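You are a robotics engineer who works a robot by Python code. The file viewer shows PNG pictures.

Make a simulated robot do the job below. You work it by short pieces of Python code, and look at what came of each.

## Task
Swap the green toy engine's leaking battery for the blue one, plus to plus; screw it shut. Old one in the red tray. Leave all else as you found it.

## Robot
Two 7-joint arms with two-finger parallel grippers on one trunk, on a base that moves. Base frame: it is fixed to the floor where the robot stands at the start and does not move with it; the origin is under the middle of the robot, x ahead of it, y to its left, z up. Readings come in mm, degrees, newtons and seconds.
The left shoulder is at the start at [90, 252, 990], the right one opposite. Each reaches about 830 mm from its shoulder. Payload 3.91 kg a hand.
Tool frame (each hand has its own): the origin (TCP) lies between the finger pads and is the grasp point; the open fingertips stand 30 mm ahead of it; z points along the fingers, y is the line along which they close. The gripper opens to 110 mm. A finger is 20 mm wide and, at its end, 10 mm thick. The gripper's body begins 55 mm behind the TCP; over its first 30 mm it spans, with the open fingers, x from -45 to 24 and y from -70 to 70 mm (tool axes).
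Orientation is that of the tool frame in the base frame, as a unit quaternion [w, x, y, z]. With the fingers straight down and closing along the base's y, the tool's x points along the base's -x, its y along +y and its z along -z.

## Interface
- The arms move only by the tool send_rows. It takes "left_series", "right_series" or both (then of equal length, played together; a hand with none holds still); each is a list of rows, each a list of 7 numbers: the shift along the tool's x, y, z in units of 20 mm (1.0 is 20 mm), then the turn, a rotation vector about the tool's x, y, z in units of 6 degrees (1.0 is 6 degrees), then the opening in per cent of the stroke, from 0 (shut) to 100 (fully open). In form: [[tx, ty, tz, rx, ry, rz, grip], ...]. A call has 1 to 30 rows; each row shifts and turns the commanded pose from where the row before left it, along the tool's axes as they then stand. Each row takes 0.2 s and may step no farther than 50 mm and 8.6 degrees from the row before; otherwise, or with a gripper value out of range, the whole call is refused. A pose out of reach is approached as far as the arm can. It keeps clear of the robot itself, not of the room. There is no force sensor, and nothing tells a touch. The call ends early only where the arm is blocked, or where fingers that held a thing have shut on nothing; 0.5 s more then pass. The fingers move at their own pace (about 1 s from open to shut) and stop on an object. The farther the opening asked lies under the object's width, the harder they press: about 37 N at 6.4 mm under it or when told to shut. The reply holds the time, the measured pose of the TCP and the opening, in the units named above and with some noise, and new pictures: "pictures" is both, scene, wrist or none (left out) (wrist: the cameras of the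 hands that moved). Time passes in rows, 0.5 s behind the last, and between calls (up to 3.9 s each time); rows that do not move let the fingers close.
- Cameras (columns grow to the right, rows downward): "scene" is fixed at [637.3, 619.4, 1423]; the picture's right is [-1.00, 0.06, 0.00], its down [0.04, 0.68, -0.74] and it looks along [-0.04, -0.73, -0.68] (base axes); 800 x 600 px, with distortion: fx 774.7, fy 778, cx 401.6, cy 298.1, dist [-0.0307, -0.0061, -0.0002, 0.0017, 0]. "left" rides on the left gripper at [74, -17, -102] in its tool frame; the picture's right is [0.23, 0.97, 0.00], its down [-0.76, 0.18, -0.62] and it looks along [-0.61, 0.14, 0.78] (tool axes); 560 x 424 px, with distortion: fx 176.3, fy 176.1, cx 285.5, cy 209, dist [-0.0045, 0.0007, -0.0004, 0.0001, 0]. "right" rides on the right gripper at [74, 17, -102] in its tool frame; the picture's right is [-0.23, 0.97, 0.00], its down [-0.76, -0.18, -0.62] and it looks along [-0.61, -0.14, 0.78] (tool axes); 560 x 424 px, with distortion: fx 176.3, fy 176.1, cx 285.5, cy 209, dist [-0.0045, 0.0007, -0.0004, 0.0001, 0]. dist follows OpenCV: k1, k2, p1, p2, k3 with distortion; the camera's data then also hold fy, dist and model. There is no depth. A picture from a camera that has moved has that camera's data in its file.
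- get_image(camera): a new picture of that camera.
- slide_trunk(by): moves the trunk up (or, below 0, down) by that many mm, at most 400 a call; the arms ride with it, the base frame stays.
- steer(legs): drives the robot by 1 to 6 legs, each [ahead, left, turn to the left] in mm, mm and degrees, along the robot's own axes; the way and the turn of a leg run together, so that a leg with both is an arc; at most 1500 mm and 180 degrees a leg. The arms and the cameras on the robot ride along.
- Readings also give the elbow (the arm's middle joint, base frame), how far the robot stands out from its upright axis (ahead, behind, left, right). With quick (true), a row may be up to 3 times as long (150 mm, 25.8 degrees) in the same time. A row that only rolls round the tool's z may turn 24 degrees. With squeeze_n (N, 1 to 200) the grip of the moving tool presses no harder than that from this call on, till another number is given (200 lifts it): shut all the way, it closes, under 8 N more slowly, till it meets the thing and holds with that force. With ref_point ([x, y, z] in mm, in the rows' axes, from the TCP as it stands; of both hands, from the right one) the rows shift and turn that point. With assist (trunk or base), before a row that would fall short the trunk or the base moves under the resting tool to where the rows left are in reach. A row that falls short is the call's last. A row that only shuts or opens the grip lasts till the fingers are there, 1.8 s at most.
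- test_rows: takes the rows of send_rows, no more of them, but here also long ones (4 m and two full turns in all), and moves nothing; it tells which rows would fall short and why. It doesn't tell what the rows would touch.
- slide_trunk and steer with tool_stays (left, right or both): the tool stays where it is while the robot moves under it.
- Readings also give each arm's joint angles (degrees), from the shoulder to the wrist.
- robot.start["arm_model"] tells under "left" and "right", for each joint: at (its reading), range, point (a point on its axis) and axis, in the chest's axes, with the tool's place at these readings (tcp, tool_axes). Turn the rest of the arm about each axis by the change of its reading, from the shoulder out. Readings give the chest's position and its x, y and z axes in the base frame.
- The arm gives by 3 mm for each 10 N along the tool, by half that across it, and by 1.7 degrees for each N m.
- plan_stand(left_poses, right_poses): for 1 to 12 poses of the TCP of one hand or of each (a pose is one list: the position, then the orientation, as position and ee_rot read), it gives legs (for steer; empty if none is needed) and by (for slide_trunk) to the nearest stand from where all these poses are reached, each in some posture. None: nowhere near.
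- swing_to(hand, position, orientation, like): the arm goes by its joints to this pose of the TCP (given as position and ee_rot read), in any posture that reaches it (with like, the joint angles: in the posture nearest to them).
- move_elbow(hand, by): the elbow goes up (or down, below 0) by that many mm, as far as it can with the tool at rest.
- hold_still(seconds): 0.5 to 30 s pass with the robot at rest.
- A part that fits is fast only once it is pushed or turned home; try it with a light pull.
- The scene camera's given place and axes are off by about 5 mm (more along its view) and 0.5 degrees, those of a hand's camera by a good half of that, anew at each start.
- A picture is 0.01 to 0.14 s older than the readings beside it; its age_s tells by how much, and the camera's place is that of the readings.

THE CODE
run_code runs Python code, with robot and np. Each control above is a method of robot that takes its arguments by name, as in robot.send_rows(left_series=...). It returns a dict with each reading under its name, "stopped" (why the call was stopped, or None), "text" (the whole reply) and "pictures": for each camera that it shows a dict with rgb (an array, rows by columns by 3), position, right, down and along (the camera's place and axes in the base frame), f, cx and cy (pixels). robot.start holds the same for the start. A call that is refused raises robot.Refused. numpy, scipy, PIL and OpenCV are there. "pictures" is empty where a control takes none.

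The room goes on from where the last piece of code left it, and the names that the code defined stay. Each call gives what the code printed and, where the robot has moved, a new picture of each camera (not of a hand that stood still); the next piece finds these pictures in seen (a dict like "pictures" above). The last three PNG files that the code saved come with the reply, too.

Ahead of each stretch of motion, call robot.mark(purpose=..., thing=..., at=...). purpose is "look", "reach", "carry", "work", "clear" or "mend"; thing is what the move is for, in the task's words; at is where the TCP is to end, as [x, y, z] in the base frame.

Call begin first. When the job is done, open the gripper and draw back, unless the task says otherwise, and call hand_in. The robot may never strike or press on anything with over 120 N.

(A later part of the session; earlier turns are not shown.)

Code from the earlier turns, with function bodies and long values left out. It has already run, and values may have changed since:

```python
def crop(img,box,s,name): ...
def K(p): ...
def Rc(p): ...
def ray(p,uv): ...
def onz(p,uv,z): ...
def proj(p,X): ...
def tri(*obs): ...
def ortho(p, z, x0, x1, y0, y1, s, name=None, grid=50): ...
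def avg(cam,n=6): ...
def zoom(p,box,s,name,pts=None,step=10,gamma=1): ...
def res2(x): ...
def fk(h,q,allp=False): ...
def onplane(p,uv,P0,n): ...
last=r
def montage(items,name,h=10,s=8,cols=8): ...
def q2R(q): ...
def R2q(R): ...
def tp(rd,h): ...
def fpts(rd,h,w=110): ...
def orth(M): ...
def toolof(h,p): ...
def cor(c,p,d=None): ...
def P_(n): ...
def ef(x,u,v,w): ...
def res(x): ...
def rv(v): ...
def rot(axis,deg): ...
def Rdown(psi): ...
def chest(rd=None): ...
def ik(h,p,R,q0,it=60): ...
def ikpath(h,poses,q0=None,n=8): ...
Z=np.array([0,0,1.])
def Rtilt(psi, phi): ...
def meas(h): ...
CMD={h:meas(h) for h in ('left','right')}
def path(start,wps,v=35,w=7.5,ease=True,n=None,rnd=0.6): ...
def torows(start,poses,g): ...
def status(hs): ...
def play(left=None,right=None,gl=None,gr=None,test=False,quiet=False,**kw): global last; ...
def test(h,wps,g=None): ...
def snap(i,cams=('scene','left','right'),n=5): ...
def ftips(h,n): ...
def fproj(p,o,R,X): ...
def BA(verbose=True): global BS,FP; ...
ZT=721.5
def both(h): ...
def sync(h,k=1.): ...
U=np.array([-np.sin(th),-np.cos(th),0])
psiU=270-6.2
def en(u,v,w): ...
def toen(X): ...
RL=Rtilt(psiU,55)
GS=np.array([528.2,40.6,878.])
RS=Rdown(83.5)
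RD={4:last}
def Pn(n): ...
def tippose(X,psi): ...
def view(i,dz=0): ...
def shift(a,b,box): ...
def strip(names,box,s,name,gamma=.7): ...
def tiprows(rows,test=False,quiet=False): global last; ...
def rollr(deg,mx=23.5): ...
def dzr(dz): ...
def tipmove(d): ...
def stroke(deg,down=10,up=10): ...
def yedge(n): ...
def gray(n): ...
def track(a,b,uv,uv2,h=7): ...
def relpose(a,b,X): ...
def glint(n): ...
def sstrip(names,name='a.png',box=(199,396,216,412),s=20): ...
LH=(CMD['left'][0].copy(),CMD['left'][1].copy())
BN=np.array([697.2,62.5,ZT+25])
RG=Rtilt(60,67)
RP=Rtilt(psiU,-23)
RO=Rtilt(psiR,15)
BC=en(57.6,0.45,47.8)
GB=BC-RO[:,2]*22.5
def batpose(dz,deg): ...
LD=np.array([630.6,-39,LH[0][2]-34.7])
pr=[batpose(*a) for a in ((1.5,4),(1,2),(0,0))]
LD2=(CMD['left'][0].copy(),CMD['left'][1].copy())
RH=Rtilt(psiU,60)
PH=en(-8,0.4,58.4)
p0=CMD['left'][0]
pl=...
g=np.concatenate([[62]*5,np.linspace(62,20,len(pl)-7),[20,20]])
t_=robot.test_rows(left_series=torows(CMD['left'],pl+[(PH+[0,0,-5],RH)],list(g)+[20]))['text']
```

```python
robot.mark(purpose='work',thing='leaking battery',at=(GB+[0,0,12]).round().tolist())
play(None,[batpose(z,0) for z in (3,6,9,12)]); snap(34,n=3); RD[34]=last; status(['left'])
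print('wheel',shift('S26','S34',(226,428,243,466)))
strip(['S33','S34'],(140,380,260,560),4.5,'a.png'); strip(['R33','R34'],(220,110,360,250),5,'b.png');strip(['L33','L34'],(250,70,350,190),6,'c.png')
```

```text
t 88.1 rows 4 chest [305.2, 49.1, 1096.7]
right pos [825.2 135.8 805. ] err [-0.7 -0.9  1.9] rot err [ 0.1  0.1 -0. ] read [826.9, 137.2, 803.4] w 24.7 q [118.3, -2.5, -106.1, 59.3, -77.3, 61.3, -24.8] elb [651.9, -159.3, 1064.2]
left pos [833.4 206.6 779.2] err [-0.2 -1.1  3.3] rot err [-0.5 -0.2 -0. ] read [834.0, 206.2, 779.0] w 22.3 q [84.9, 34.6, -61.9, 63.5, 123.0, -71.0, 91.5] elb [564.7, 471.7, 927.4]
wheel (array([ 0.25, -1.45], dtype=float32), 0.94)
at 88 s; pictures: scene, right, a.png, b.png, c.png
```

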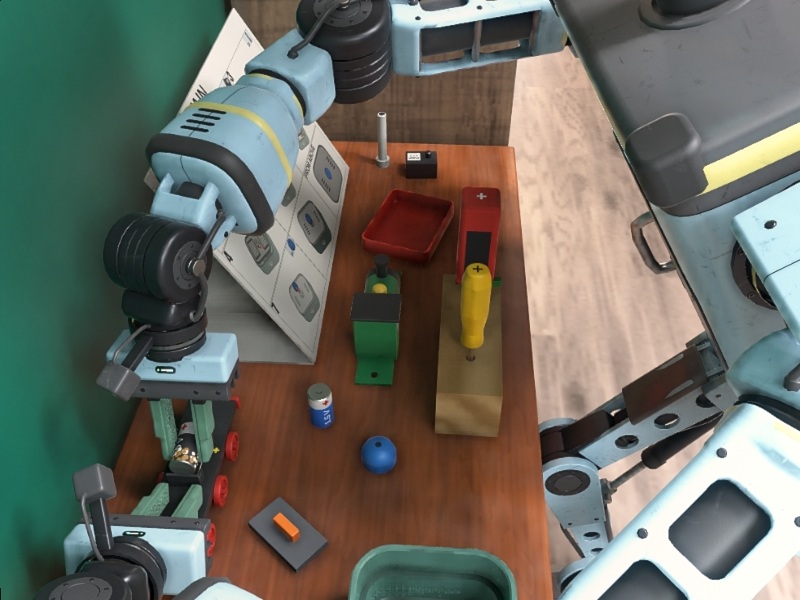

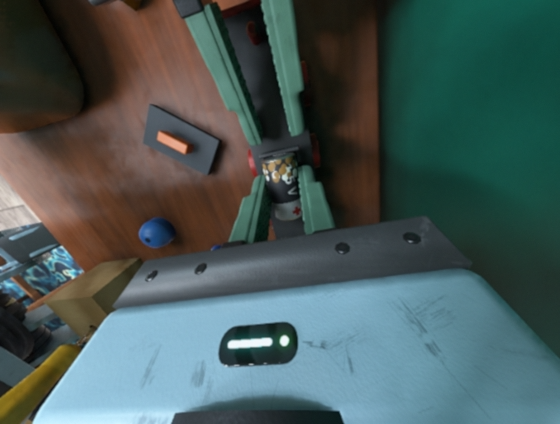

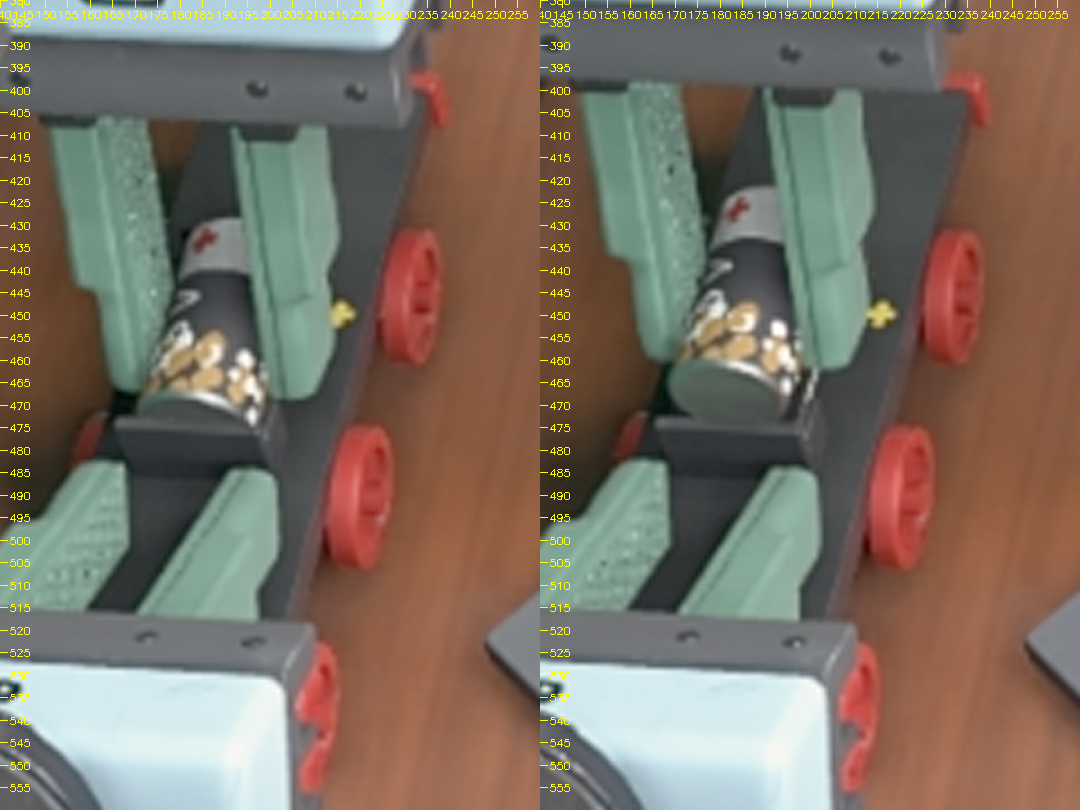

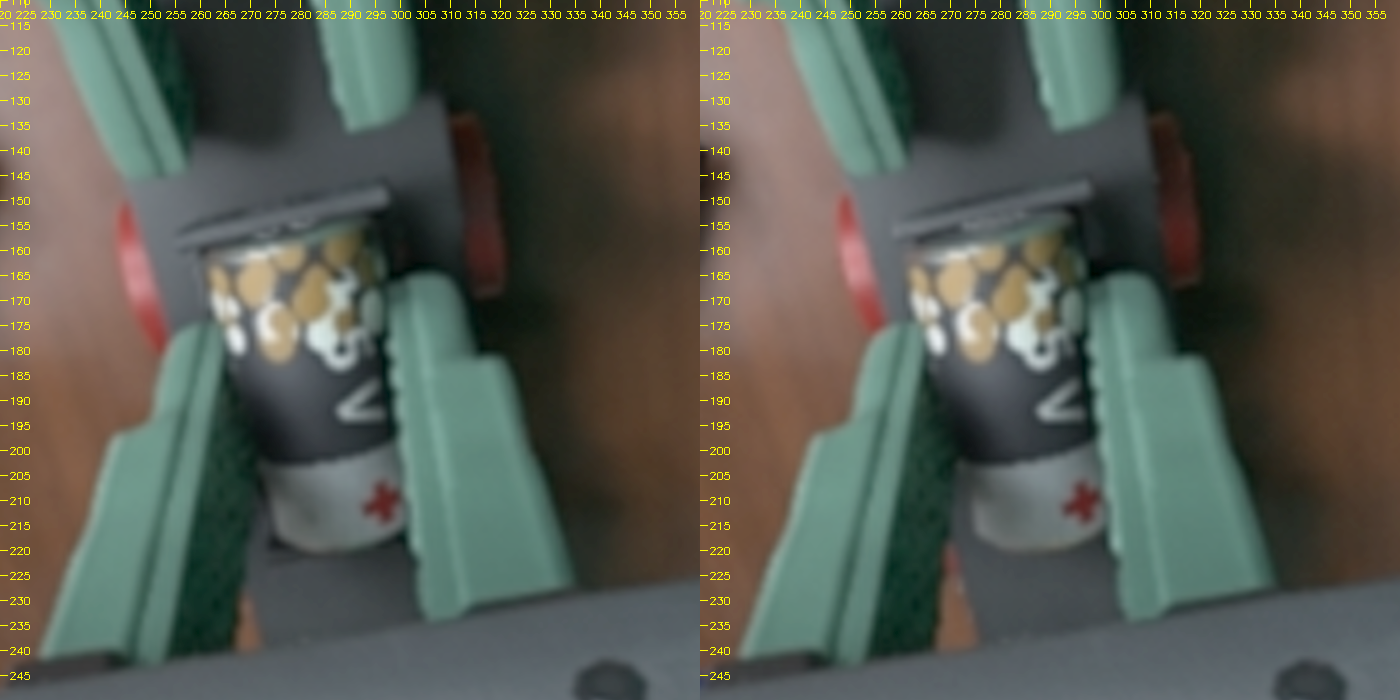

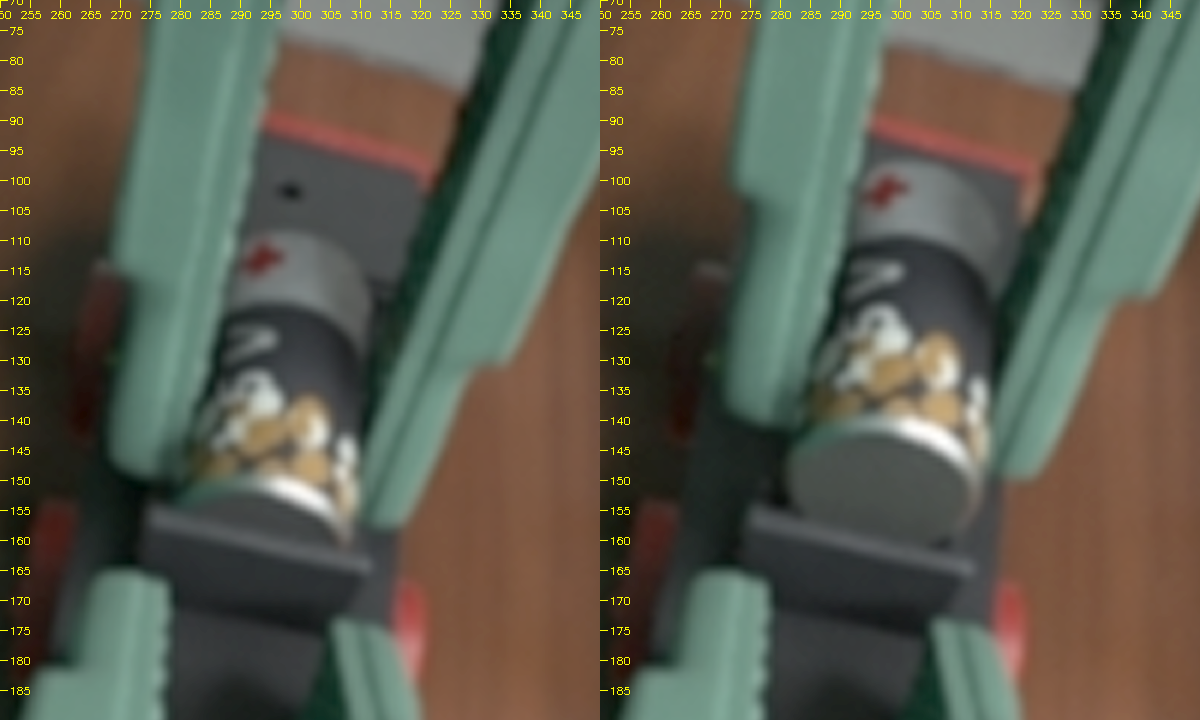

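```python
print('check: actual left elbow',RD[30]['left_elbow'],RD[30]['left_joint angles'])
ikpath('left',[([700,330,866],RL),([650,130,850],RL),(LD+[0,0,55],RL),(LD+[0,0,8],RL)],q0=RD[29]['left_joint angles'])
print('check: actual right',RD[26]['right_elbow'],RD[26]['right_joint angles'])
ikpath('right',[(GS+[0,0,88],RS),(GS+[70,20,92],RS),(BC-RO[:,2]*70,RO)],q0=RD[25]['right_joint angles'])
print('cab',onz(P_('S0'),(509,146),ZT),onz(P_('S0'),(335,141),ZT))
for psi in (170,84,0,-60,-100):
    R_=Rtilt(psi,15); print(psi)
    ikpath('right',[(GB+[-30,0,80],RO),([690,0,890],Rtilt((psi+84)/2,15)),([625,-200,880],R_),(np.array([590,-258,738])-R_[:,2]*22.5,R_)])
```

```text
check: actual left elbow [563.0, 415.2, 889.7] [81.1, 24.6, -82.9, 106.0, 75.7, -38.3, 151.8]
left [700 330 866] q [ 78.  70. -56. 102. 129. -69. 100.] err 0.0 0.0 elbow [ 434.  605. 1005.] wrist [717. 485. 975.]
left [650 130 850] q [ 82.  52. -68. 121. 101. -49. 134.] err 0.0 0.0 elbow [505. 548. 954.] wrist [667. 285. 959.]
left [631. -39. 808.] q [ 83.  25. -78. 111.  74. -44. 158.] err 0.0 0.0 elbow [574. 415. 898.] wrist [647. 116. 917.]
left [631. -39. 761.] q [ 79.  24. -81. 106.  75. -40. 151.] err 0.1 0.1 elbow [561. 412. 881.] wrist [647. 116. 870.]
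check: actual right [653.4, -173.6, 1083.1] [121.3, 0.7, -104.1, 64.6, -77.6, 63.8, -22.8]
right [528.  41. 966.] q [150.  12. -98. 130. -68.  71.  29.] err 0.0 0.0 elbow [ 614. -242. 1245.] wrist [ 528.   41. 1156.]
right [598.  61. 970.] q [ 147.   11. -100.  116.  -68.   75.   16.] err 0.1 0.2 elbow [ 622. -239. 1229.] wrist [ 598.   60. 1160.]
right [825. 124. 837.] q [ 122.    1. -105.   64.  -77.   63.  -23.] err 0.0 0.0 elbow [ 656. -178. 1085.] wrist [ 819.   76. 1020.]
cab [ 395.575 -493.807  721.5  ] [ 687.248 -526.263  721.5  ]
170
right [796. 137. 871.] q [ 126.    2. -104.   72.  -76.   64.  -16.] err 0.1 0.1 elbow [ 655. -184. 1111.] wrist [ 791.   88. 1054.]
right [690   0 890] q [ 129.   27. -102.  107.  -74.   71.  -52.] err 0.0 0.0 elbow [ 629. -330. 1123.] wrist [ 720.  -39. 1073.]
right [ 625 -200  880] q [ 130.   59. -105.  125.  -76.   85. -106.] err 0.0 0.0 elbow [ 519. -472. 1109.] wrist [ 673. -209. 1063.]
right [ 596. -259.  760.] q [ 117.   67. -114.  123.  -92.   74. -115.] err 0.0 0.0 elbow [ 478. -498. 1065.] wrist [ 644. -268.  943.]
84
right [796. 137. 871.] q [ 126.    2. -104.   72.  -76.   64.  -16.] err 0.1 0.1 elbow [ 655. -184. 1111.] wrist [ 791.   88. 1054.]
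right [690   0 890] q [ 135.   29. -108.  115.  -83.   60.   -1.] err 0.0 0.0 elbow [ 620. -340. 1152.] wrist [ 685.  -49. 1073.]
right [ 625 -200  880] q [ 140.   70. -117.  135.  -86.   66.  -22.] err 0.0 0.0 elbow [ 459. -506. 1120.] wrist [ 620. -249. 1063.]
right [ 589. -264.  760.] q [ 127.   80. -128.  132. -103.   53.  -32.] err 0.0 0.0 elbow [ 406. -526. 1077.] wrist [ 584. -313.  943.]
0
right [796. 137. 871.] q [ 126.    2. -104.   72.  -76.   64.  -16.] err 0.1 0.1 elbow [ 655. -184. 1111.] wrist [ 791.   88. 1054.]
right [690   0 890] q [ 142.   25. -115.  120.  -93.   58.   53.] err 0.0 0.0 elbow [ 620. -318. 1186.] wrist [ 654.  -33. 1073.]
right [ 625 -200  880] q [ 151.   60. -129.  144. -107.   69.   84.] err 1.1 1.1 elbow [ 493. -480. 1163.] wrist [ 577. -200. 1064.]
right [ 584. -258.  760.] q [ 138.   70. -147.  143. -138.   60.   86.] err 0.1 5.8 elbow [ 453. -510. 1102.] wrist [ 535. -258.  943.]
-60
right [796. 137. 871.] q [ 126.    2. -104.   72.  -76.   64.  -16.] err 0.1 0.1 elbow [ 655. -184. 1111.] wrist [ 791.   88. 1054.]
right [690   0 890] q [ 146.   19. -118.  120.  -94.   61.   88.] err 0.0 0.1 elbow [ 622. -286. 1210.] wrist [ 642.  -10. 1073.]
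right [ 625 -200  880] q [ 154.   46. -132.  139.  -96.   74.  147.] err 0.0 0.0 elbow [ 542. -425. 1206.] wrist [ 600. -158. 1063.]
right [ 587. -253.  760.] q [ 139.   52. -146.  139. -125.   69.  154.] err 0.0 0.0 elbow [ 537. -455. 1130.] wrist [ 563. -210.  943.]
-100
right [796. 137. 871.] q [ 126.    2. -104.   72.  -76.   64.  -16.] err 0.1 0.1 elbow [ 655. -184. 1111.] wrist [ 791.   88. 1054.]
right [690   0 890] q [ 148.   15. -120.  118.  -91.   63.  108.] err 0.0 0.2 elbow [ 622. -263. 1222.] wrist [ 641.    7. 1073.]
right [ 625 -200  880] q [ 165.   32. -147.  130.  -75.   61.  172.] err 8.9 8.9 elbow [ 548. -366. 1271.] wrist [ 642. -155. 1066.]
right [ 591. -252.  760.] q [  87.   62.  -83.  133. -119.   99.  171.] err 0.0 24.6 elbow [ 477. -483.  990.] wrist [ 600. -204.  943.]
at 88 s; pictures: none, as the robot has not moved
```

```python
def withbase(d,f):
    global last
    l0=last; qs={}
    try:
        for h in ('left','right'):
            q=np.array(l0[h+'_joint angles'])
            for t in np.linspace(0,1,8):
                last=dict(l0); last['chest position']=np.array(l0['chest position'])+np.array(d)*t; q,e,P=ik(h,*CMD[h],q)
            qs[h]=q
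        for h in qs: last[h+'_joint angles']=qs[h]
        f()
    finally: last=l0
def f():
    R_=Rtilt(60,15)
    ikpath('right',[(GB+[-30,0,80],RO),([690,0,890],Rtilt(75,15)),([625,-200,880],R_),(np.array([585,-260,738])-R_[:,2]*22.5,R_),([600,-220,830],R_),
      (BN-RG[:,2]*70+[0,0,30],RG),(BN-RG[:,2]*22,RG),([700,60,850],Rtilt(60,45)),([720,90,870],Rtilt(70,30)@rot(Z,90)),([750,120,860],RP),(BC-RP[:,2]*22,RP),([780,110,900],RP),([620,60,980],Rdown(20)),(GS+[0,0,90],RS),(GS,RS),(GS+[0,0,90],RS),([817,73,915],Rdown(48)),([817,73,915],Rdown(140)),([817,73,915],Rdown(233))])
    ikpath('left',[(PH-25*U+[0,0,35],RH),([680,195,862],RH),([638,25,835],RL),(LD,RL),(LD+[0,0,60],RL),([660,150,850],RL),([770,380,866],RL),(LH[0]+[0,0,60],RL),(LH[0],RL)])
withbase([-45,125,0],f)
```

```text
right [796. 137. 871.] q [ 126.   18. -104.   76.  -75.   66.  -29.] err 0.1 0.1 elbow [ 603. -151. 1109.] wrist [ 791.   88. 1054.]
right [690   0 890] q [ 135.   48. -110.  114.  -82.   63.  -12.] err 0.0 0.0 elbow [ 518. -304. 1135.] wrist [ 677.  -47. 1073.]
right [ 625 -200  880] q [ 139.   84. -114.  122.  -85.   70.  -24.] err 0.0 0.0 elbow [ 341. -406. 1095.] wrist [ 600. -243. 1063.]
right [ 582. -265.  760.] q [ 128.   91. -124.  116.  -93.   54.  -37.] err 0.0 0.0 elbow [ 297. -411. 1072.] wrist [ 558. -308.  943.]
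right [ 600 -220  830] q [ 135.   89. -118.  123.  -91.   65.  -27.] err 0.0 0.0 elbow [ 313. -410. 1081.] wrist [ 575. -263. 1013.]
right [665.   7. 804.] q [ 93.  67. -98. 120. -97.   0. -21.] err 0.2 0.2 elbow [ 415. -372. 1009.] wrist [ 578. -145.  878.]
right [687.  45. 755.] q [  76.   56.  -83.  111. -109.    5.  -16.] err 0.1 0.2 elbow [ 430. -338.  942.] wrist [ 600. -106.  829.]
right [700  60 850] q [  86.   51.  -68.  120. -115.   51.    5.] err 0.0 0.1 elbow [ 473. -320.  965.] wrist [633. -56. 984.]
right [720  90 870] q [  89.   36.  -59.  109. -108.   78.   83.] err 0.0 0.0 elbow [ 529. -250.  950.] wrist [ 688.    1. 1034.]
right [750 120 860] q [  90.   22.  -55.   93. -109.   90.  154.] err 0.0 0.0 elbow [ 558. -182.  938.] wrist [ 742.   46. 1035.]
right [826. 134. 790.] q [  91.   13.  -58.   66. -111.   81.  138.] err 0.0 0.0 elbow [ 573. -126.  938.] wrist [818.  60. 964.]
right [780 110 900] q [  95.   21.  -53.   86. -106.   94.  151.] err 0.0 0.0 elbow [ 574. -174.  966.] wrist [ 772.   36. 1075.]
right [620  60 980] q [109.  29. -61. 119. -88. 115.  67.] err 0.0 0.0 elbow [ 578. -217. 1040.] wrist [ 620.   60. 1170.]
right [528.  41. 968.] q [105.  32. -58. 138. -81. 115.  20.] err 0.0 0.2 elbow [ 566. -235. 1024.] wrist [ 528.   41. 1158.]
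right [528.  41. 878.] q [  94.   36.  -68.  140. -100.  110.   14.] err 0.0 0.0 elbow [ 538. -252.  969.] wrist [ 528.   41. 1068.]
right [528.  41. 968.] q [105.  32. -58. 138. -81. 115.  20.] err 0.0 0.0 elbow [ 566. -235. 1024.] wrist [ 528.   41. 1158.]
right [817  73 915] q [ 110.   15.  -67.   69. -108.  105.    2.] err 0.1 0.1 elbow [ 602. -138. 1036.] wrist [ 817.   73. 1105.]
right [817  73 915] q [ 113.   16.  -74.   69. -102.  101.  -89.] err 0.0 0.0 elbow [ 603. -144. 1053.] wrist [ 817.   73. 1105.]
right [817  73 915] q [ 126.   26.  -88.   72.  -88.   88. -172.] err 26.3 26.3 elbow [ 600. -163. 1066.] wrist [ 794.   72. 1110.]
left [836. 233. 815.] q [ 93.  19. -64.  51. 120. -70.  96.] err 0.0 0.0 elbow [570. 511. 950.] wrist [854. 396. 910.]
left [680 195 862] q [ 89.  38. -70. 103. 109. -49. 128.] err 0.0 0.0 elbow [519. 610. 947.] wrist [698. 359. 957.]
left [638  25 835] q [ 94.  14. -83.  96.  85. -40. 155.] err 0.0 0.0 elbow [575. 478. 943.] wrist [655. 180. 944.]
left [631. -39. 753.] q [ 87.   2. -87.  79.  84. -35. 146.] err 0.0 0.0 elbow [557. 408. 904.] wrist [647. 116. 862.]
left [631. -39. 813.] q [ 93.   3. -85.  86.  82. -38. 155.] err 0.1 0.1 elbow [574. 415. 933.] wrist [647. 116. 922.]
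left [660 150 850] q [ 93.  33. -78. 105.  98. -45. 141.] err 0.0 0.0 elbow [542. 582. 956.] wrist [677. 305. 959.]
left [770 380 866] q [ 93.  47. -65.  79. 124. -73. 103.] err 0.0 0.0 elbow [501. 652. 983.] wrist [787. 535. 975.]
left [834. 206. 848.] q [ 99.  19. -70.  57. 118. -67. 106.] err 0.0 0.0 elbow [581. 510. 975.] wrist [851. 360. 957.]
left [834. 206. 788.] q [ 94.  16. -70.  49. 118. -66.  98.] err 0.1 0.1 elbow [576. 490. 951.] wrist [851. 360. 897.]
at 88 s; pictures: none, as the robot has not moved
```

```python
robot.mark(purpose='carry',thing='leaking battery',at=[582,-265,760])
sync('right',.7)
pr=path(CMD['right'],[(CMD['right'][0]+[0,0,20],None),(GB+[-40,-25,85],RO)],v=25)
pl=[CMD['left']]+path(CMD['left'],[(PH+[0,0,15],None),(PH-25*U+[-25,0,50],None)],n=len(pr)-1)
play(pl,pr,quiet=True)
last=robot.steer(legs=[[-45,125,0]],tool_stays='both'); print(last['text']); status(['left','right'])
snap(35); RD[35]=last
zoom(P_('S35'),(150,385,250,505),9,'a.png',gamma=.6); zoom(P_('L35'),(230,70,330,190),9,'b.png',gamma=.6); zoom(P_('R35'),(270,70,370,190),9,'c.png',gamma=.6)
```

```text
t: 92.9
left_position: [811.8, 230.5, 827.7]
left_ee_rot: [-0.371, -0.578, 0.646, -0.334]
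left_gripper_width: 22.3
left_joint angles: [92.2, 25.1, -65.5, 63.7, 119.8, -65.7, 102.7]
left_elbow: [560.1, 543.7, 945.8]
right_position: [787.3, 110.7, 875.3]
right_ee_rot: [-0.086, 0.738, 0.662, 0.098]
right_gripper_width: 24.7
right_joint angles: [126.9, 22.5, -104.3, 81.9, -75.6, 65.6, -28.0]
right_elbow: [594.9, -179.5, 1114.9]
trunk travel left (down, up): [-350.0, 164.0]
robot x, y, heading: [202.7, 174.9, -0.0]
stands out: [674.0, 306.0, 447.0, 427.0]
chest position: [261.3, 173.4, 1095.5]
chest axes: [[0.8593, -0.0012, -0.5115], [0.0015, 1.0, 0.0002], [0.5115, -0.0009, 0.8593]]
left pos [810.6 231.2 828.9] err [-0.7 -1.3 -1. ] rot err [ 0.  -0.  -0.1] read [811.8, 230.5, 827.7] w 22.3 q [92.2, 25.1, -65.5, 63.7, 119.8, -65.7, 102.7] elb [560.1, 543.7, 945.8]
right pos [786.4 108.5 875.5] err [ 0.5 -3.2 -0.5] rot err [-0.  -0.1 -0.1] read [787.3, 110.7, 875.3] w 24.7 q [126.9, 22.5, -104.3, 81.9, -75.6, 65.6, -28.0] elb [594.9, -179.5, 1114.9]
at 93 s; pictures: scene, right, left, a.png, b.png, c.png
```

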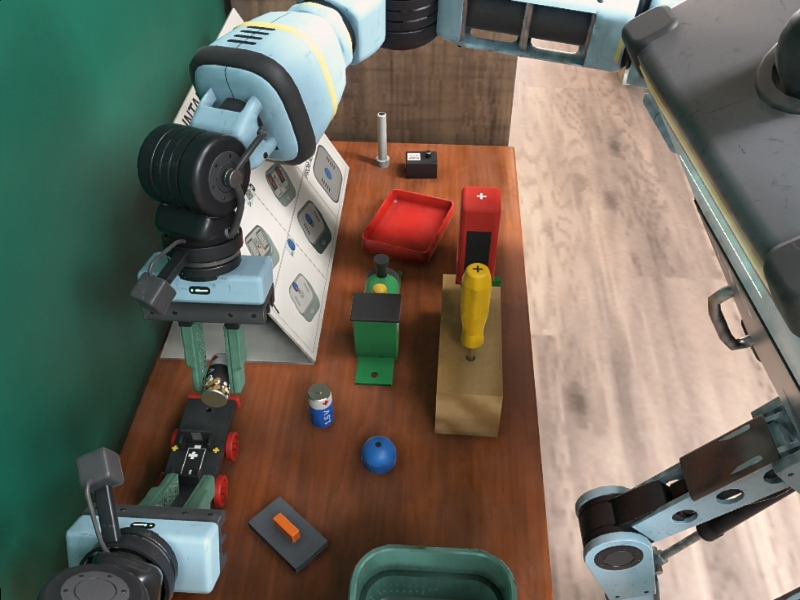

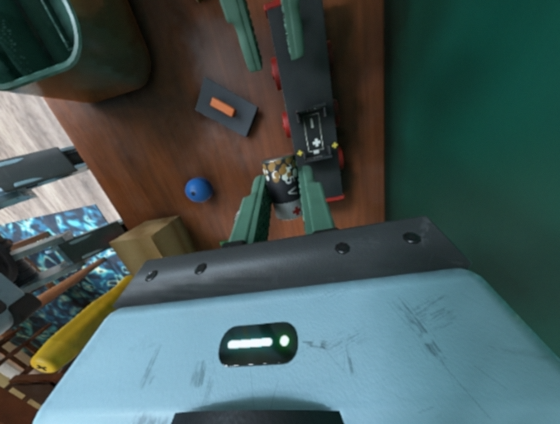

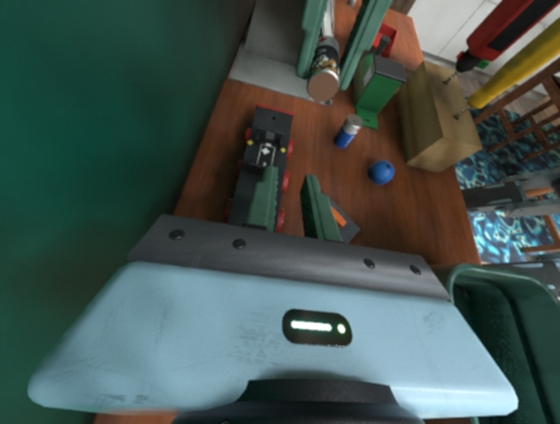

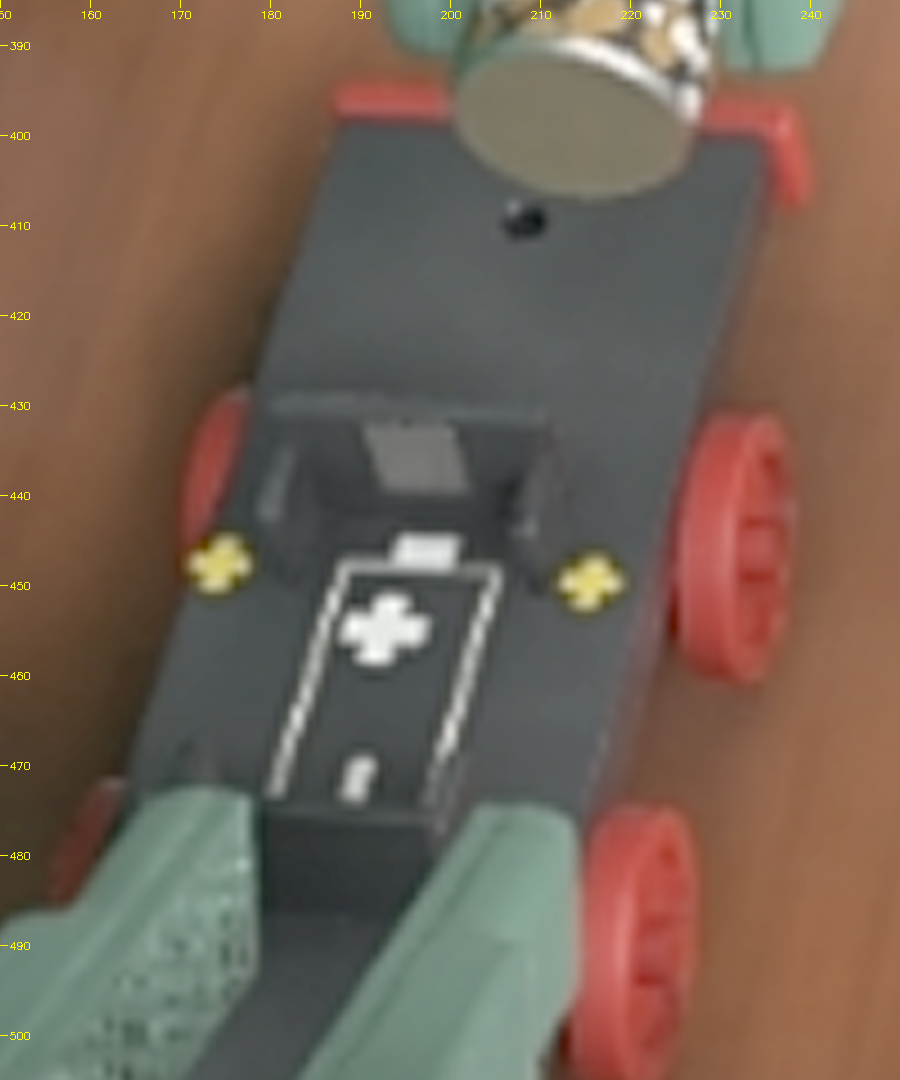

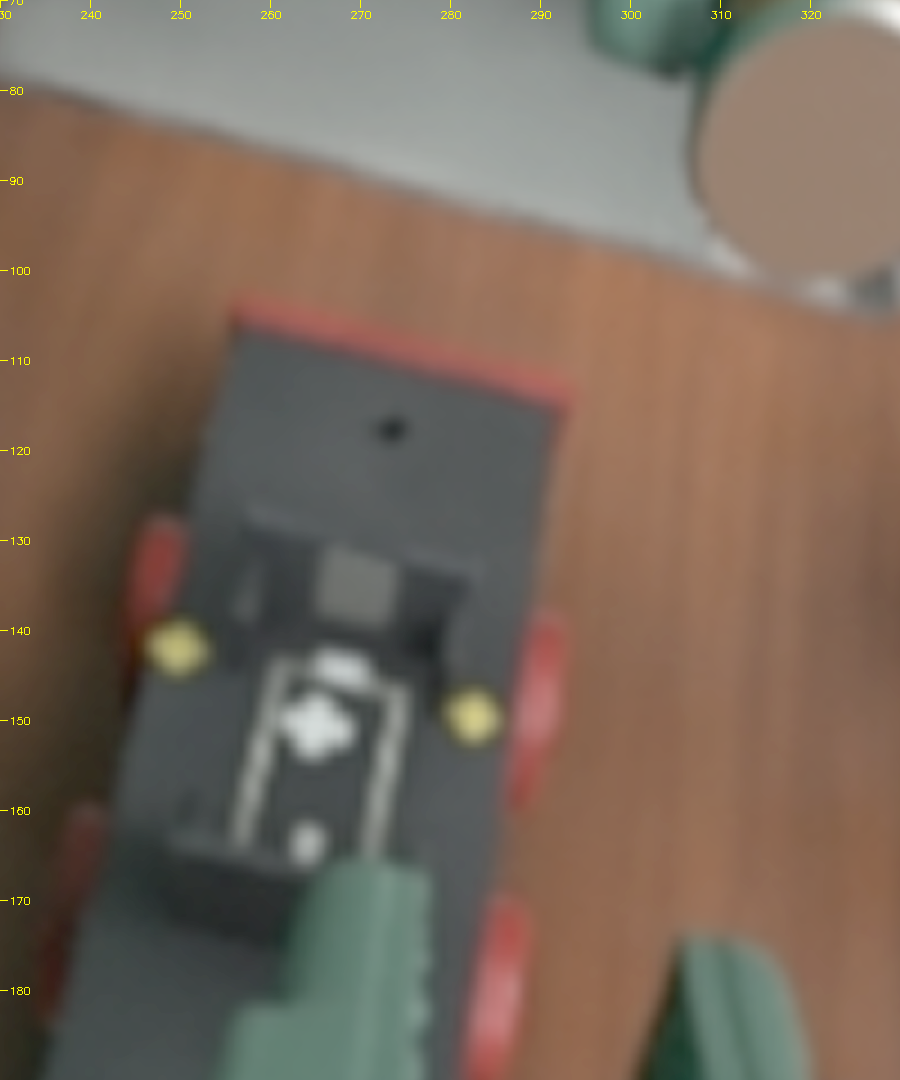

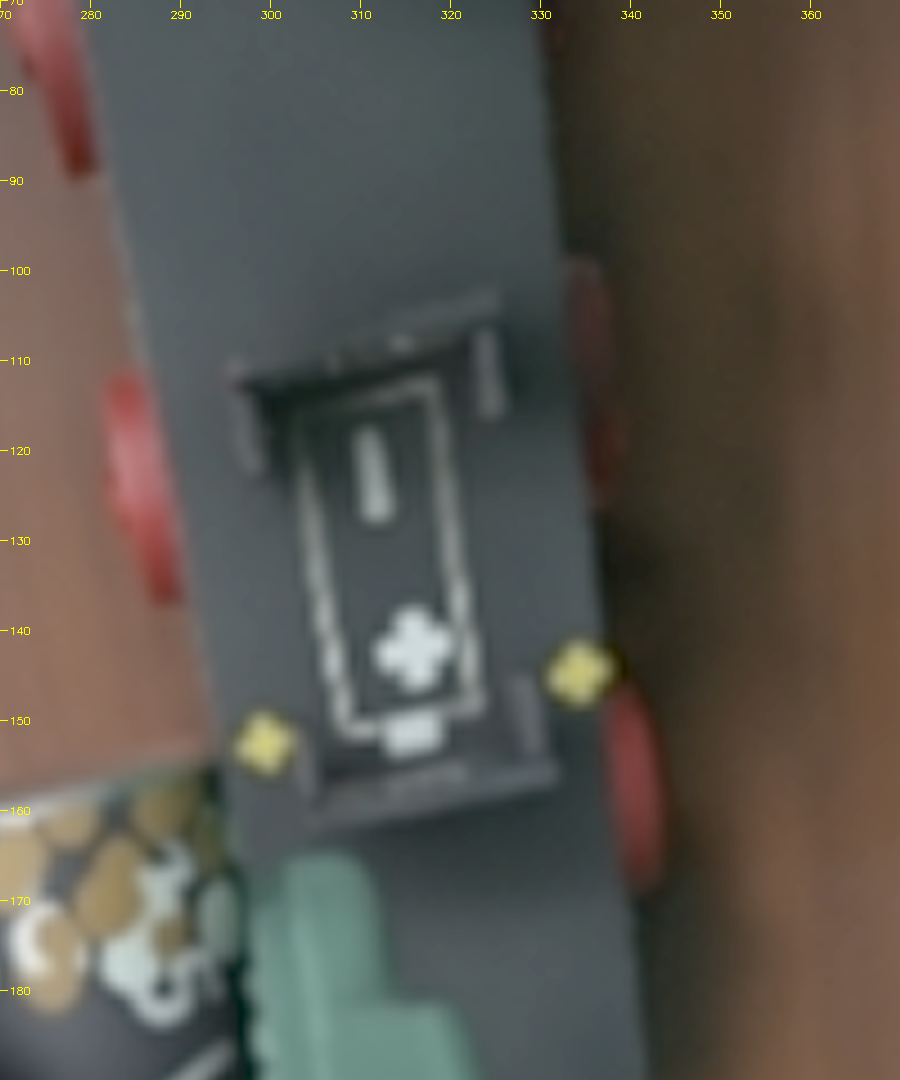

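```python
sync('left');sync('right')
RT=Rtilt(64,15); TP=np.array([581,-266,738.])-RT[:,2]*22.5
pr=path(CMD['right'],[([690,0,890],Rtilt(75,15)),([620,-200,870],RT),(TP+[0,0,45],RT),(TP+[0,0,6],RT)],v=42)+[(TP,RT)]
pl=[CMD['left']]*4+path(CMD['left'],[([685,185,862],RH),([638,35,835],RL),(LD2[0]+[3,30,27],RL)],n=len(pr)-4)
gl=np.concatenate([[20]*4,np.linspace(24,64,7),[64]*(len(pl)-11)])
t_=robot.test_rows(left_series=torows(CMD['left'],pl,gl),right_series=torows(CMD['right'],pr,0))['text']; print(t_,len(pr),max(np.linalg.norm(np.array(r[:3]))*20 for r in torows(CMD['left'],pl,gl)))
if 'every' in t_:
    robot.mark(purpose='carry',thing='leaking battery to the red tray',at=TP.round().tolist())
    play(pl,pr,gl); snap(36); RD[36]=last
    zoom(P_('S36'),(340,150,470,330),5,'a.png'); zoom(P_('R36'),(170,0,400,250),4,'b.png',gamma=.7)
```

```text
every row is in reach 15 36.80542742855962
t 96.2 rows 15 chest [260.7, 173.3, 1097.1]
left pos [632.3  -8.6 783.4] err [-1.3  0.4  2.8] rot err [-0.1  0.1  0.1] read [632.3, -8.7, 783.6] w 70.5 q [90.2, 8.0, -86.2, 87.6, 83.7, -36.4, 150.6] elb [565.0, 443.4, 917.3]
right pos [ 575.7 -272.5  759.8] err [-2.7 -1.2  0. ] rot err [ 0.2 -0.   0.1] read [577.4, -272.0, 758.9] w 24.7 q [123.3, 91.9, -119.2, 115.4, -90.9, 54.6, -43.8] elb [292.5, -410.8, 1073.5]
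at 96 s; pictures: scene, right, left, a.png, b.png
```

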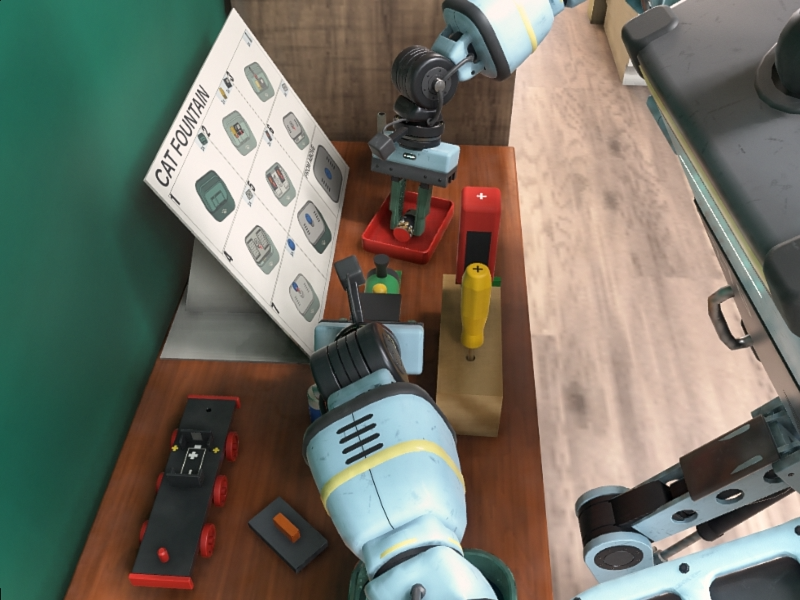

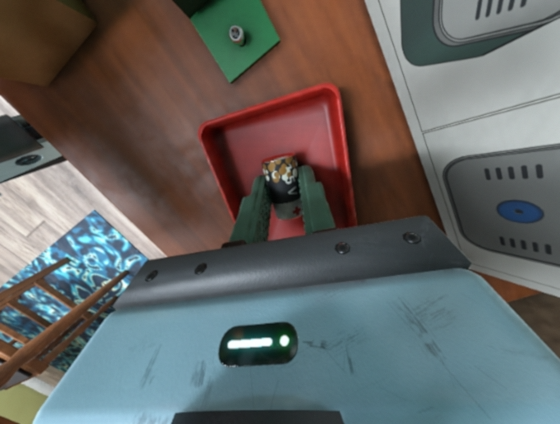

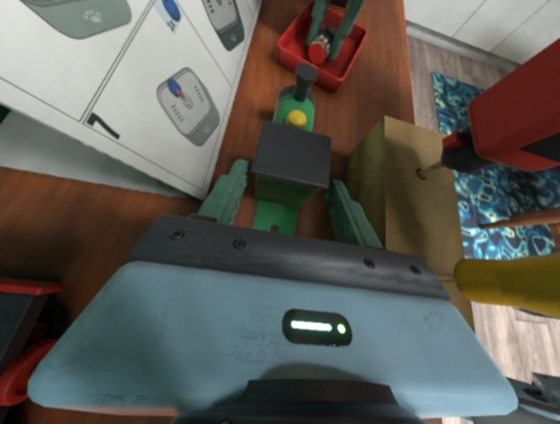

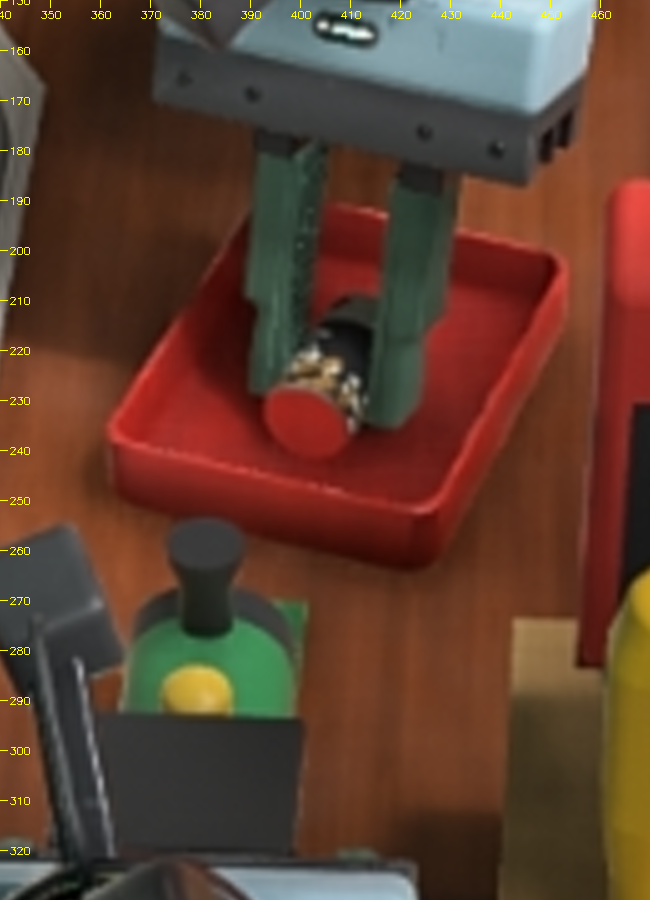

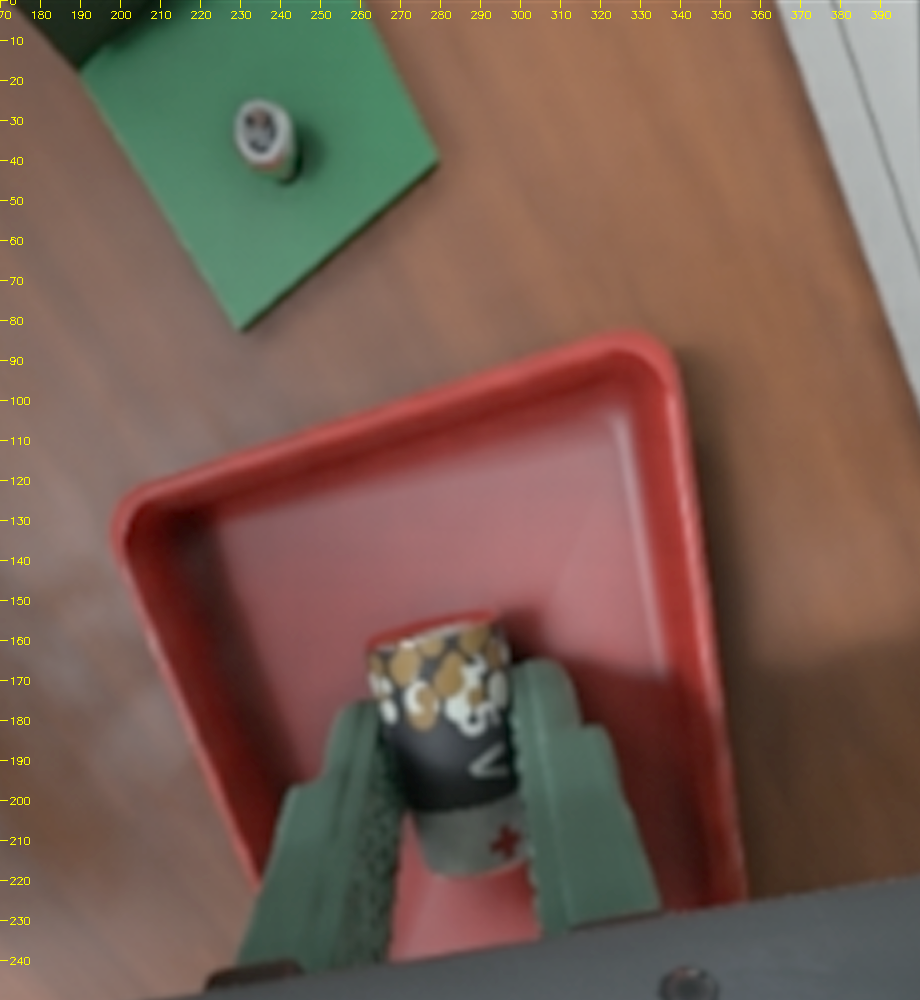

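```python
sync('left');sync('right')
LD3=np.array([631.5,-38.6,751.4])
robot.mark(purpose='reach',thing='engine cover',at=LD3.round().tolist())
p0=CMD['right'][0]
pl=path(CMD['left'],[(LD3,RL)],n=4)
play(pl,[(p0+[0,0,-.8],RT)]*4,64,[0,34,34,34]); snap(37,n=4); RD[37]=last
strip(['L21','L32','L37'],(240,35,365,235),5,'a.png',gamma=.6)
print('dome',shift('L32','L37',(292,104,322,134)),'chim',shift('L32','L37',(300,40,340,100)),'roof',shift('L32','L37',(255,188,345,216)),'blk',shift('L32','L37',(400,105,450,135)))
print('31: dome',shift('L31','L37',(292,104,322,134)),'chim',shift('L31','L37',(300,40,340,100)),'roof',shift('L31','L37',(325,130,362,160)),shift('L31','L37',(250,112,285,145)))
```

```text
t 97.3 rows 4 chest [260.9, 173.3, 1097.1]
left pos [632.2 -37.5 750.9] err [ 0.7  1.1 -0.5] rot err [-0.1  0.1  0.1] read [631.4, -37.5, 751.2] w 70.5 q [86.8, 2.3, -86.6, 78.7, 84.6, -34.9, 145.1] elb [554.3, 409.7, 900.1]
right pos [ 578.1 -271.6  758.3] err [ 1.5  0.6 -0.2] rot err [-0.4 -0.1 -0.3] read [576.7, -271.2, 758.2] w 37.7 q [123.1, 91.8, -119.2, 115.7, -91.9, 54.5, -42.5] elb [293.8, -411.1, 1072.5]
dome (array([ 1.9 , -2.94], dtype=float32), 0.96) chim (array([ 1.08, -1.87], dtype=float32), 0.82) roof (array([ 6.3 , -2.68], dtype=float32), 0.89) blk (array([-13.14,  18.59], dtype=float32), 0.85)
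31: dome (array([ 1.79, -2.47], dtype=float32), 0.97) chim (array([ 0.99, -1.57], dtype=float32), 0.83) roof (array([ 0.48, 20.89], dtype=float32), 0.4) (array([ 1.47, -2.19], dtype=float32), 0.91)
at 97 s; pictures: scene, right, left, a.png
```

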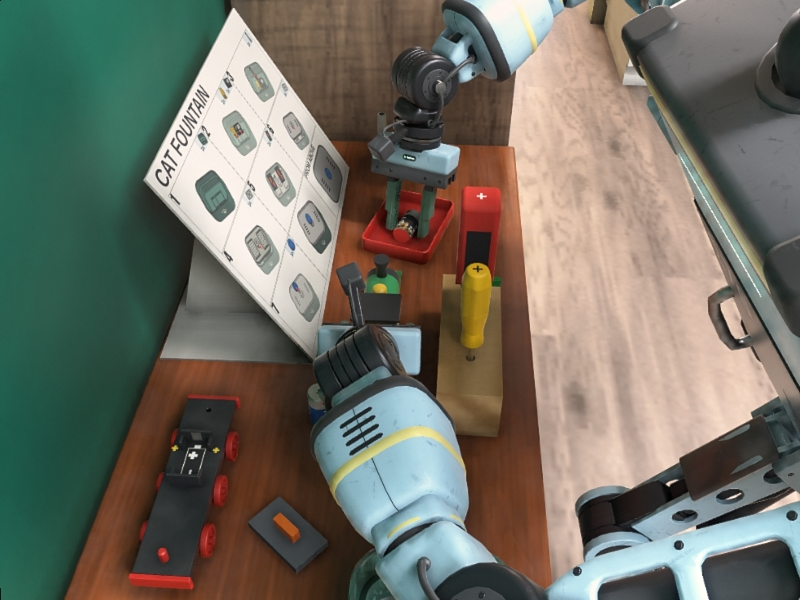

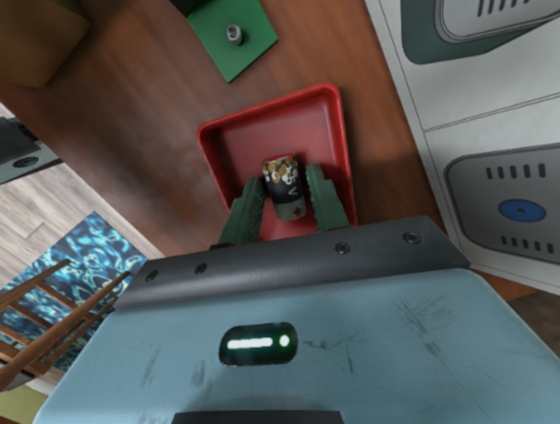

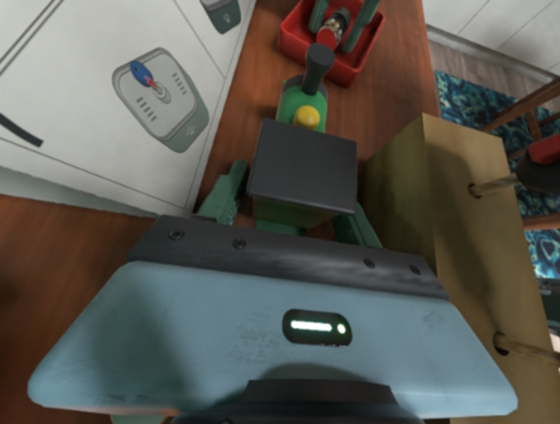

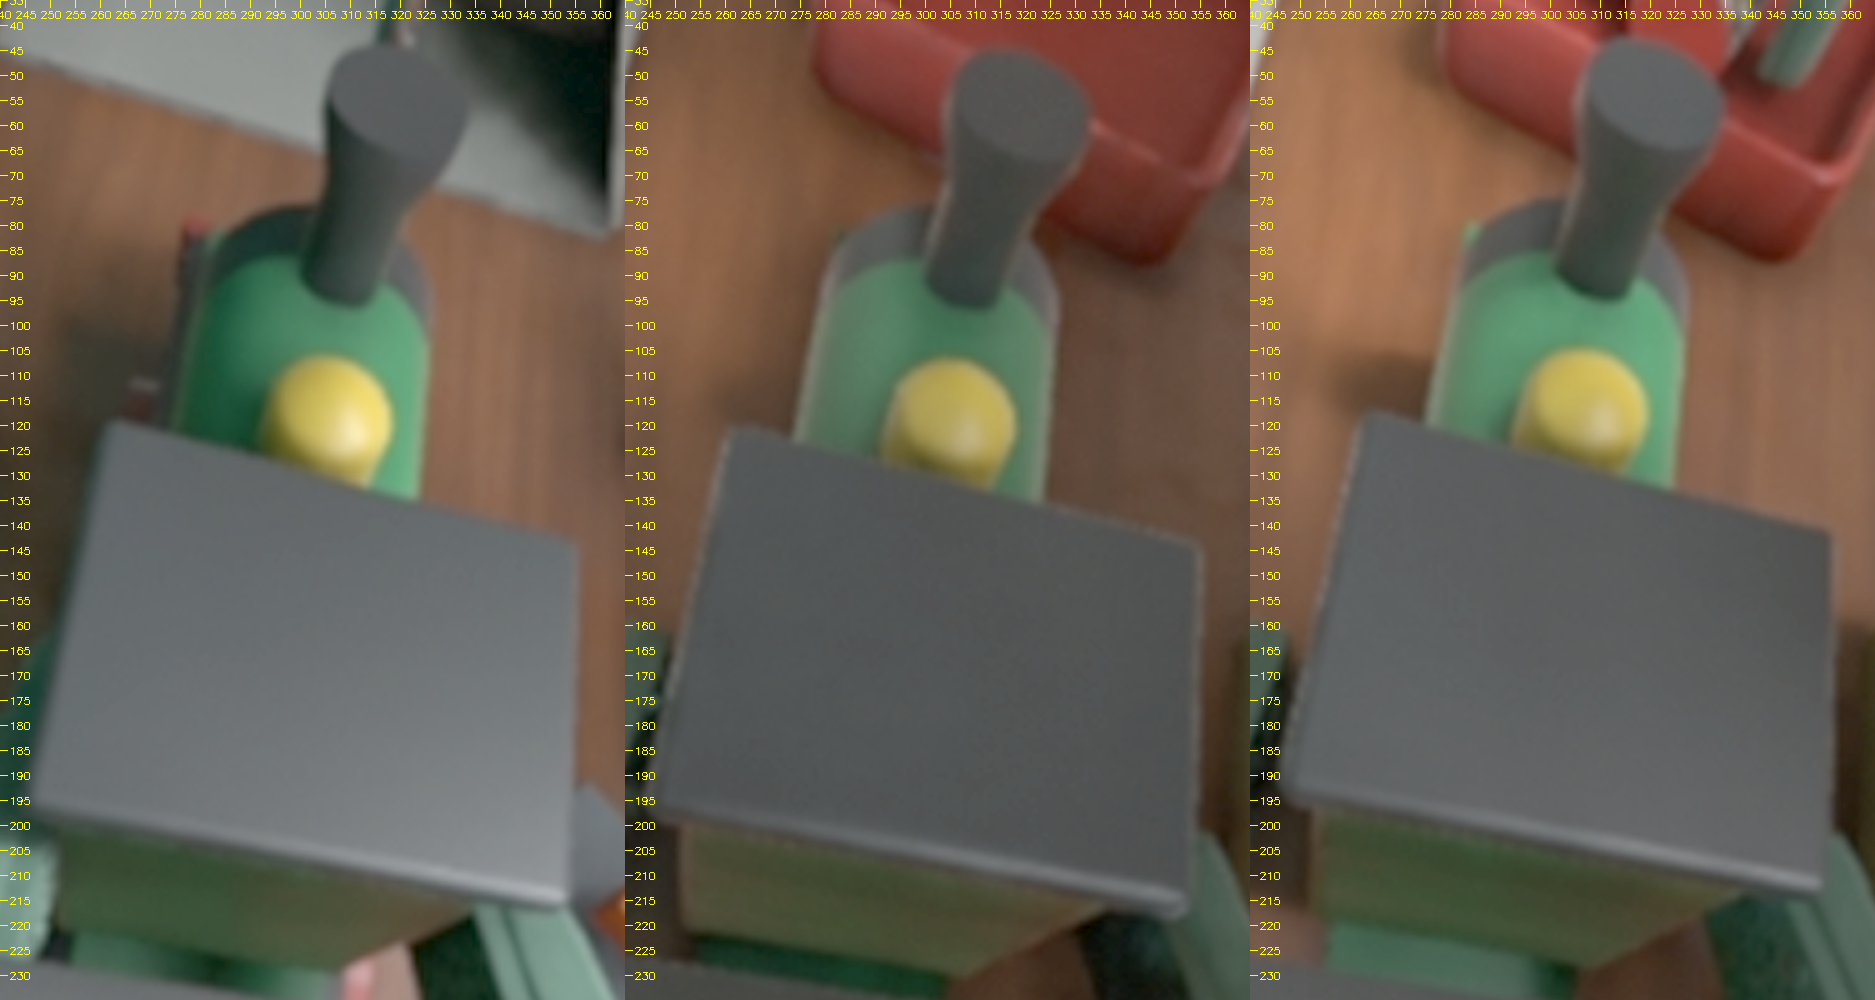

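```python
p0=CMD['left'][0]+[-.6,-1.1,0]; pR=CMD['right'][0]
play([(p0,RL)]*2,[(pR+[0,0,12],RT),(pR+[0,0,35],RT)],[58,0],quiet=True); snap(38,n=4); RD[38]=last; print(last['left_gripper_width'])
LP2=LH[0]-180*U+[0,0,60]
BN=np.array([697.1,62.5,ZT+24.3]); RG=Rtilt(62,67)
pl=[(p0+[0,0,z],RL) for z in (2,6,14)]; pl+=path(pl[-1],[(p0+[3,20,70],RL),([665,150,850],RL),([780,310,858],RL),(LP2,RL)],v=30)
pr=path(CMD['right'],[(pR+[10,20,90],RT),([625,-120,850],Rtilt(62,45)),(BN-RG[:,2]*95+[0,0,22],RG),(BN-RG[:,2]*70+[0,0,4],RG)],n=len(pl)-6)
pr=[CMD['right']]*6+pr
ikpath('right',pr[8::3]+[pr[-1],(BN-RG[:,2]*22.5,RG)]); ikpath('left',pl[4::4]+[pl[-1]])
print(robot.test_rows(left_series=torows(CMD['left'],pl+[pl[-1]],0),right_series=torows(CMD['right'],pr+[(BN-RG[:,2]*22.5,RG)],44))['text'],len(pl))
print([(a[0].round()[1]-149,b[0].round()[1]) for a,b in zip(pl,pr)])
```

```text
51.7
right [ 587. -249.  843.] q [ 129.   94. -110.  122.  -87.   69.  -38.] err 0.1 0.1 elbow [ 286. -413. 1078.] wrist [ 566. -293. 1026.]
right [ 606. -186.  849.] q [ 128.   92. -112.  125.  -81.   53.  -37.] err 0.2 0.2 elbow [ 296. -412. 1078.] wrist [ 562. -270. 1014.]
right [ 625. -119.  847.] q [ 125.   87. -115.  126.  -75.   33.  -38.] err 0.0 0.2 elbow [ 324. -410. 1077.] wrist [ 562. -238.  981.]
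right [644. -56. 823.] q [ 113.   77. -114.  124.  -60.   11.  -55.] err 0.0 0.0 elbow [ 376. -397. 1061.] wrist [ 568. -199.  922.]
right [663.  -1. 786.] q [ 82.  67. -87. 117. -45.   6. -78.] err 0.0 0.0 elbow [ 402. -372.  988.] wrist [ 581. -155.  860.]
right [667.   6. 777.] q [ 81.  65. -87. 115. -45.   5. -78.] err 0.0 0.0 elbow [ 408. -367.  980.] wrist [ 585. -149.  851.]
right [687.  44. 755.] q [ 85.  56. -93. 110. -46.   2. -77.] err 0.1 0.1 elbow [ 446. -339.  962.] wrist [ 605. -110.  829.]
left [633. -24. 807.] q [ 92.   6. -85.  87.  83. -38. 154.] err 0.1 0.1 elbow [573. 429. 929.] wrist [650. 130. 916.]
left [652.  82. 838.] q [ 94.  23. -81. 100.  91. -43. 148.] err 0.0 0.0 elbow [564. 526. 946.] wrist [669. 236. 947.]
left [693. 190. 852.] q [ 92.  36. -74. 100. 106. -51. 131.] err 0.0 0.0 elbow [534. 598. 958.] wrist [710. 344. 961.]
left [763. 286. 857.] q [ 93.  40. -67.  84. 118. -64. 112.] err 0.0 0.0 elbow [526. 616. 969.] wrist [780. 441. 966.]
left [843. 374. 849.] q [ 98.  32. -65.  51. 122. -81.  93.] err 0.0 0.0 elbow [556. 580. 984.] wrist [860. 529. 958.]
left [853. 385. 848.] q [ 99.  30. -65.  44. 122. -84.  89.] err 0.0 0.0 elbow [564. 568. 989.] wrist [870. 539. 957.]
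every row is in reach 22
[(np.float64(-189.0), np.float64(-272.0)), (np.float64(-189.0), np.float64(-272.0)), (np.float64(-189.0), np.float64(-272.0)), (np.float64(-184.0), np.float64(-272.0)), (np.float64(-173.0), np.float64(-272.0)), (np.float64(-154.0), np.float64(-272.0)), (np.float64(-125.0), np.float64(-268.0)), (np.float64(-96.0), np.float64(-260.0)), (np.float64(-67.0), np.float64(-249.0)), (np.float64(-38.0), np.float64(-230.0)), (np.float64(-10.0), np.float64(-208.0)), (np.float64(16.0), np.float64(-186.0)), (np.float64(41.0), np.float64(-163.0)), (np.float64(65.0), np.float64(-141.0)), (np.float64(89.0), np.float64(-119.0)), (np.float64(113.0), np.float64(-98.0)), (np.float64(137.0), np.float64(-77.0)), (np.float64(161.0), np.float64(-56.0)), (np.float64(183.0), np.float64(-35.0)), (np.float64(204.0), np.float64(-16.0)), (np.float64(225.0), np.float64(-1.0)), (np.float64(236.0), np.float64(6.0))]
at 98 s; pictures: scene, right, left
```

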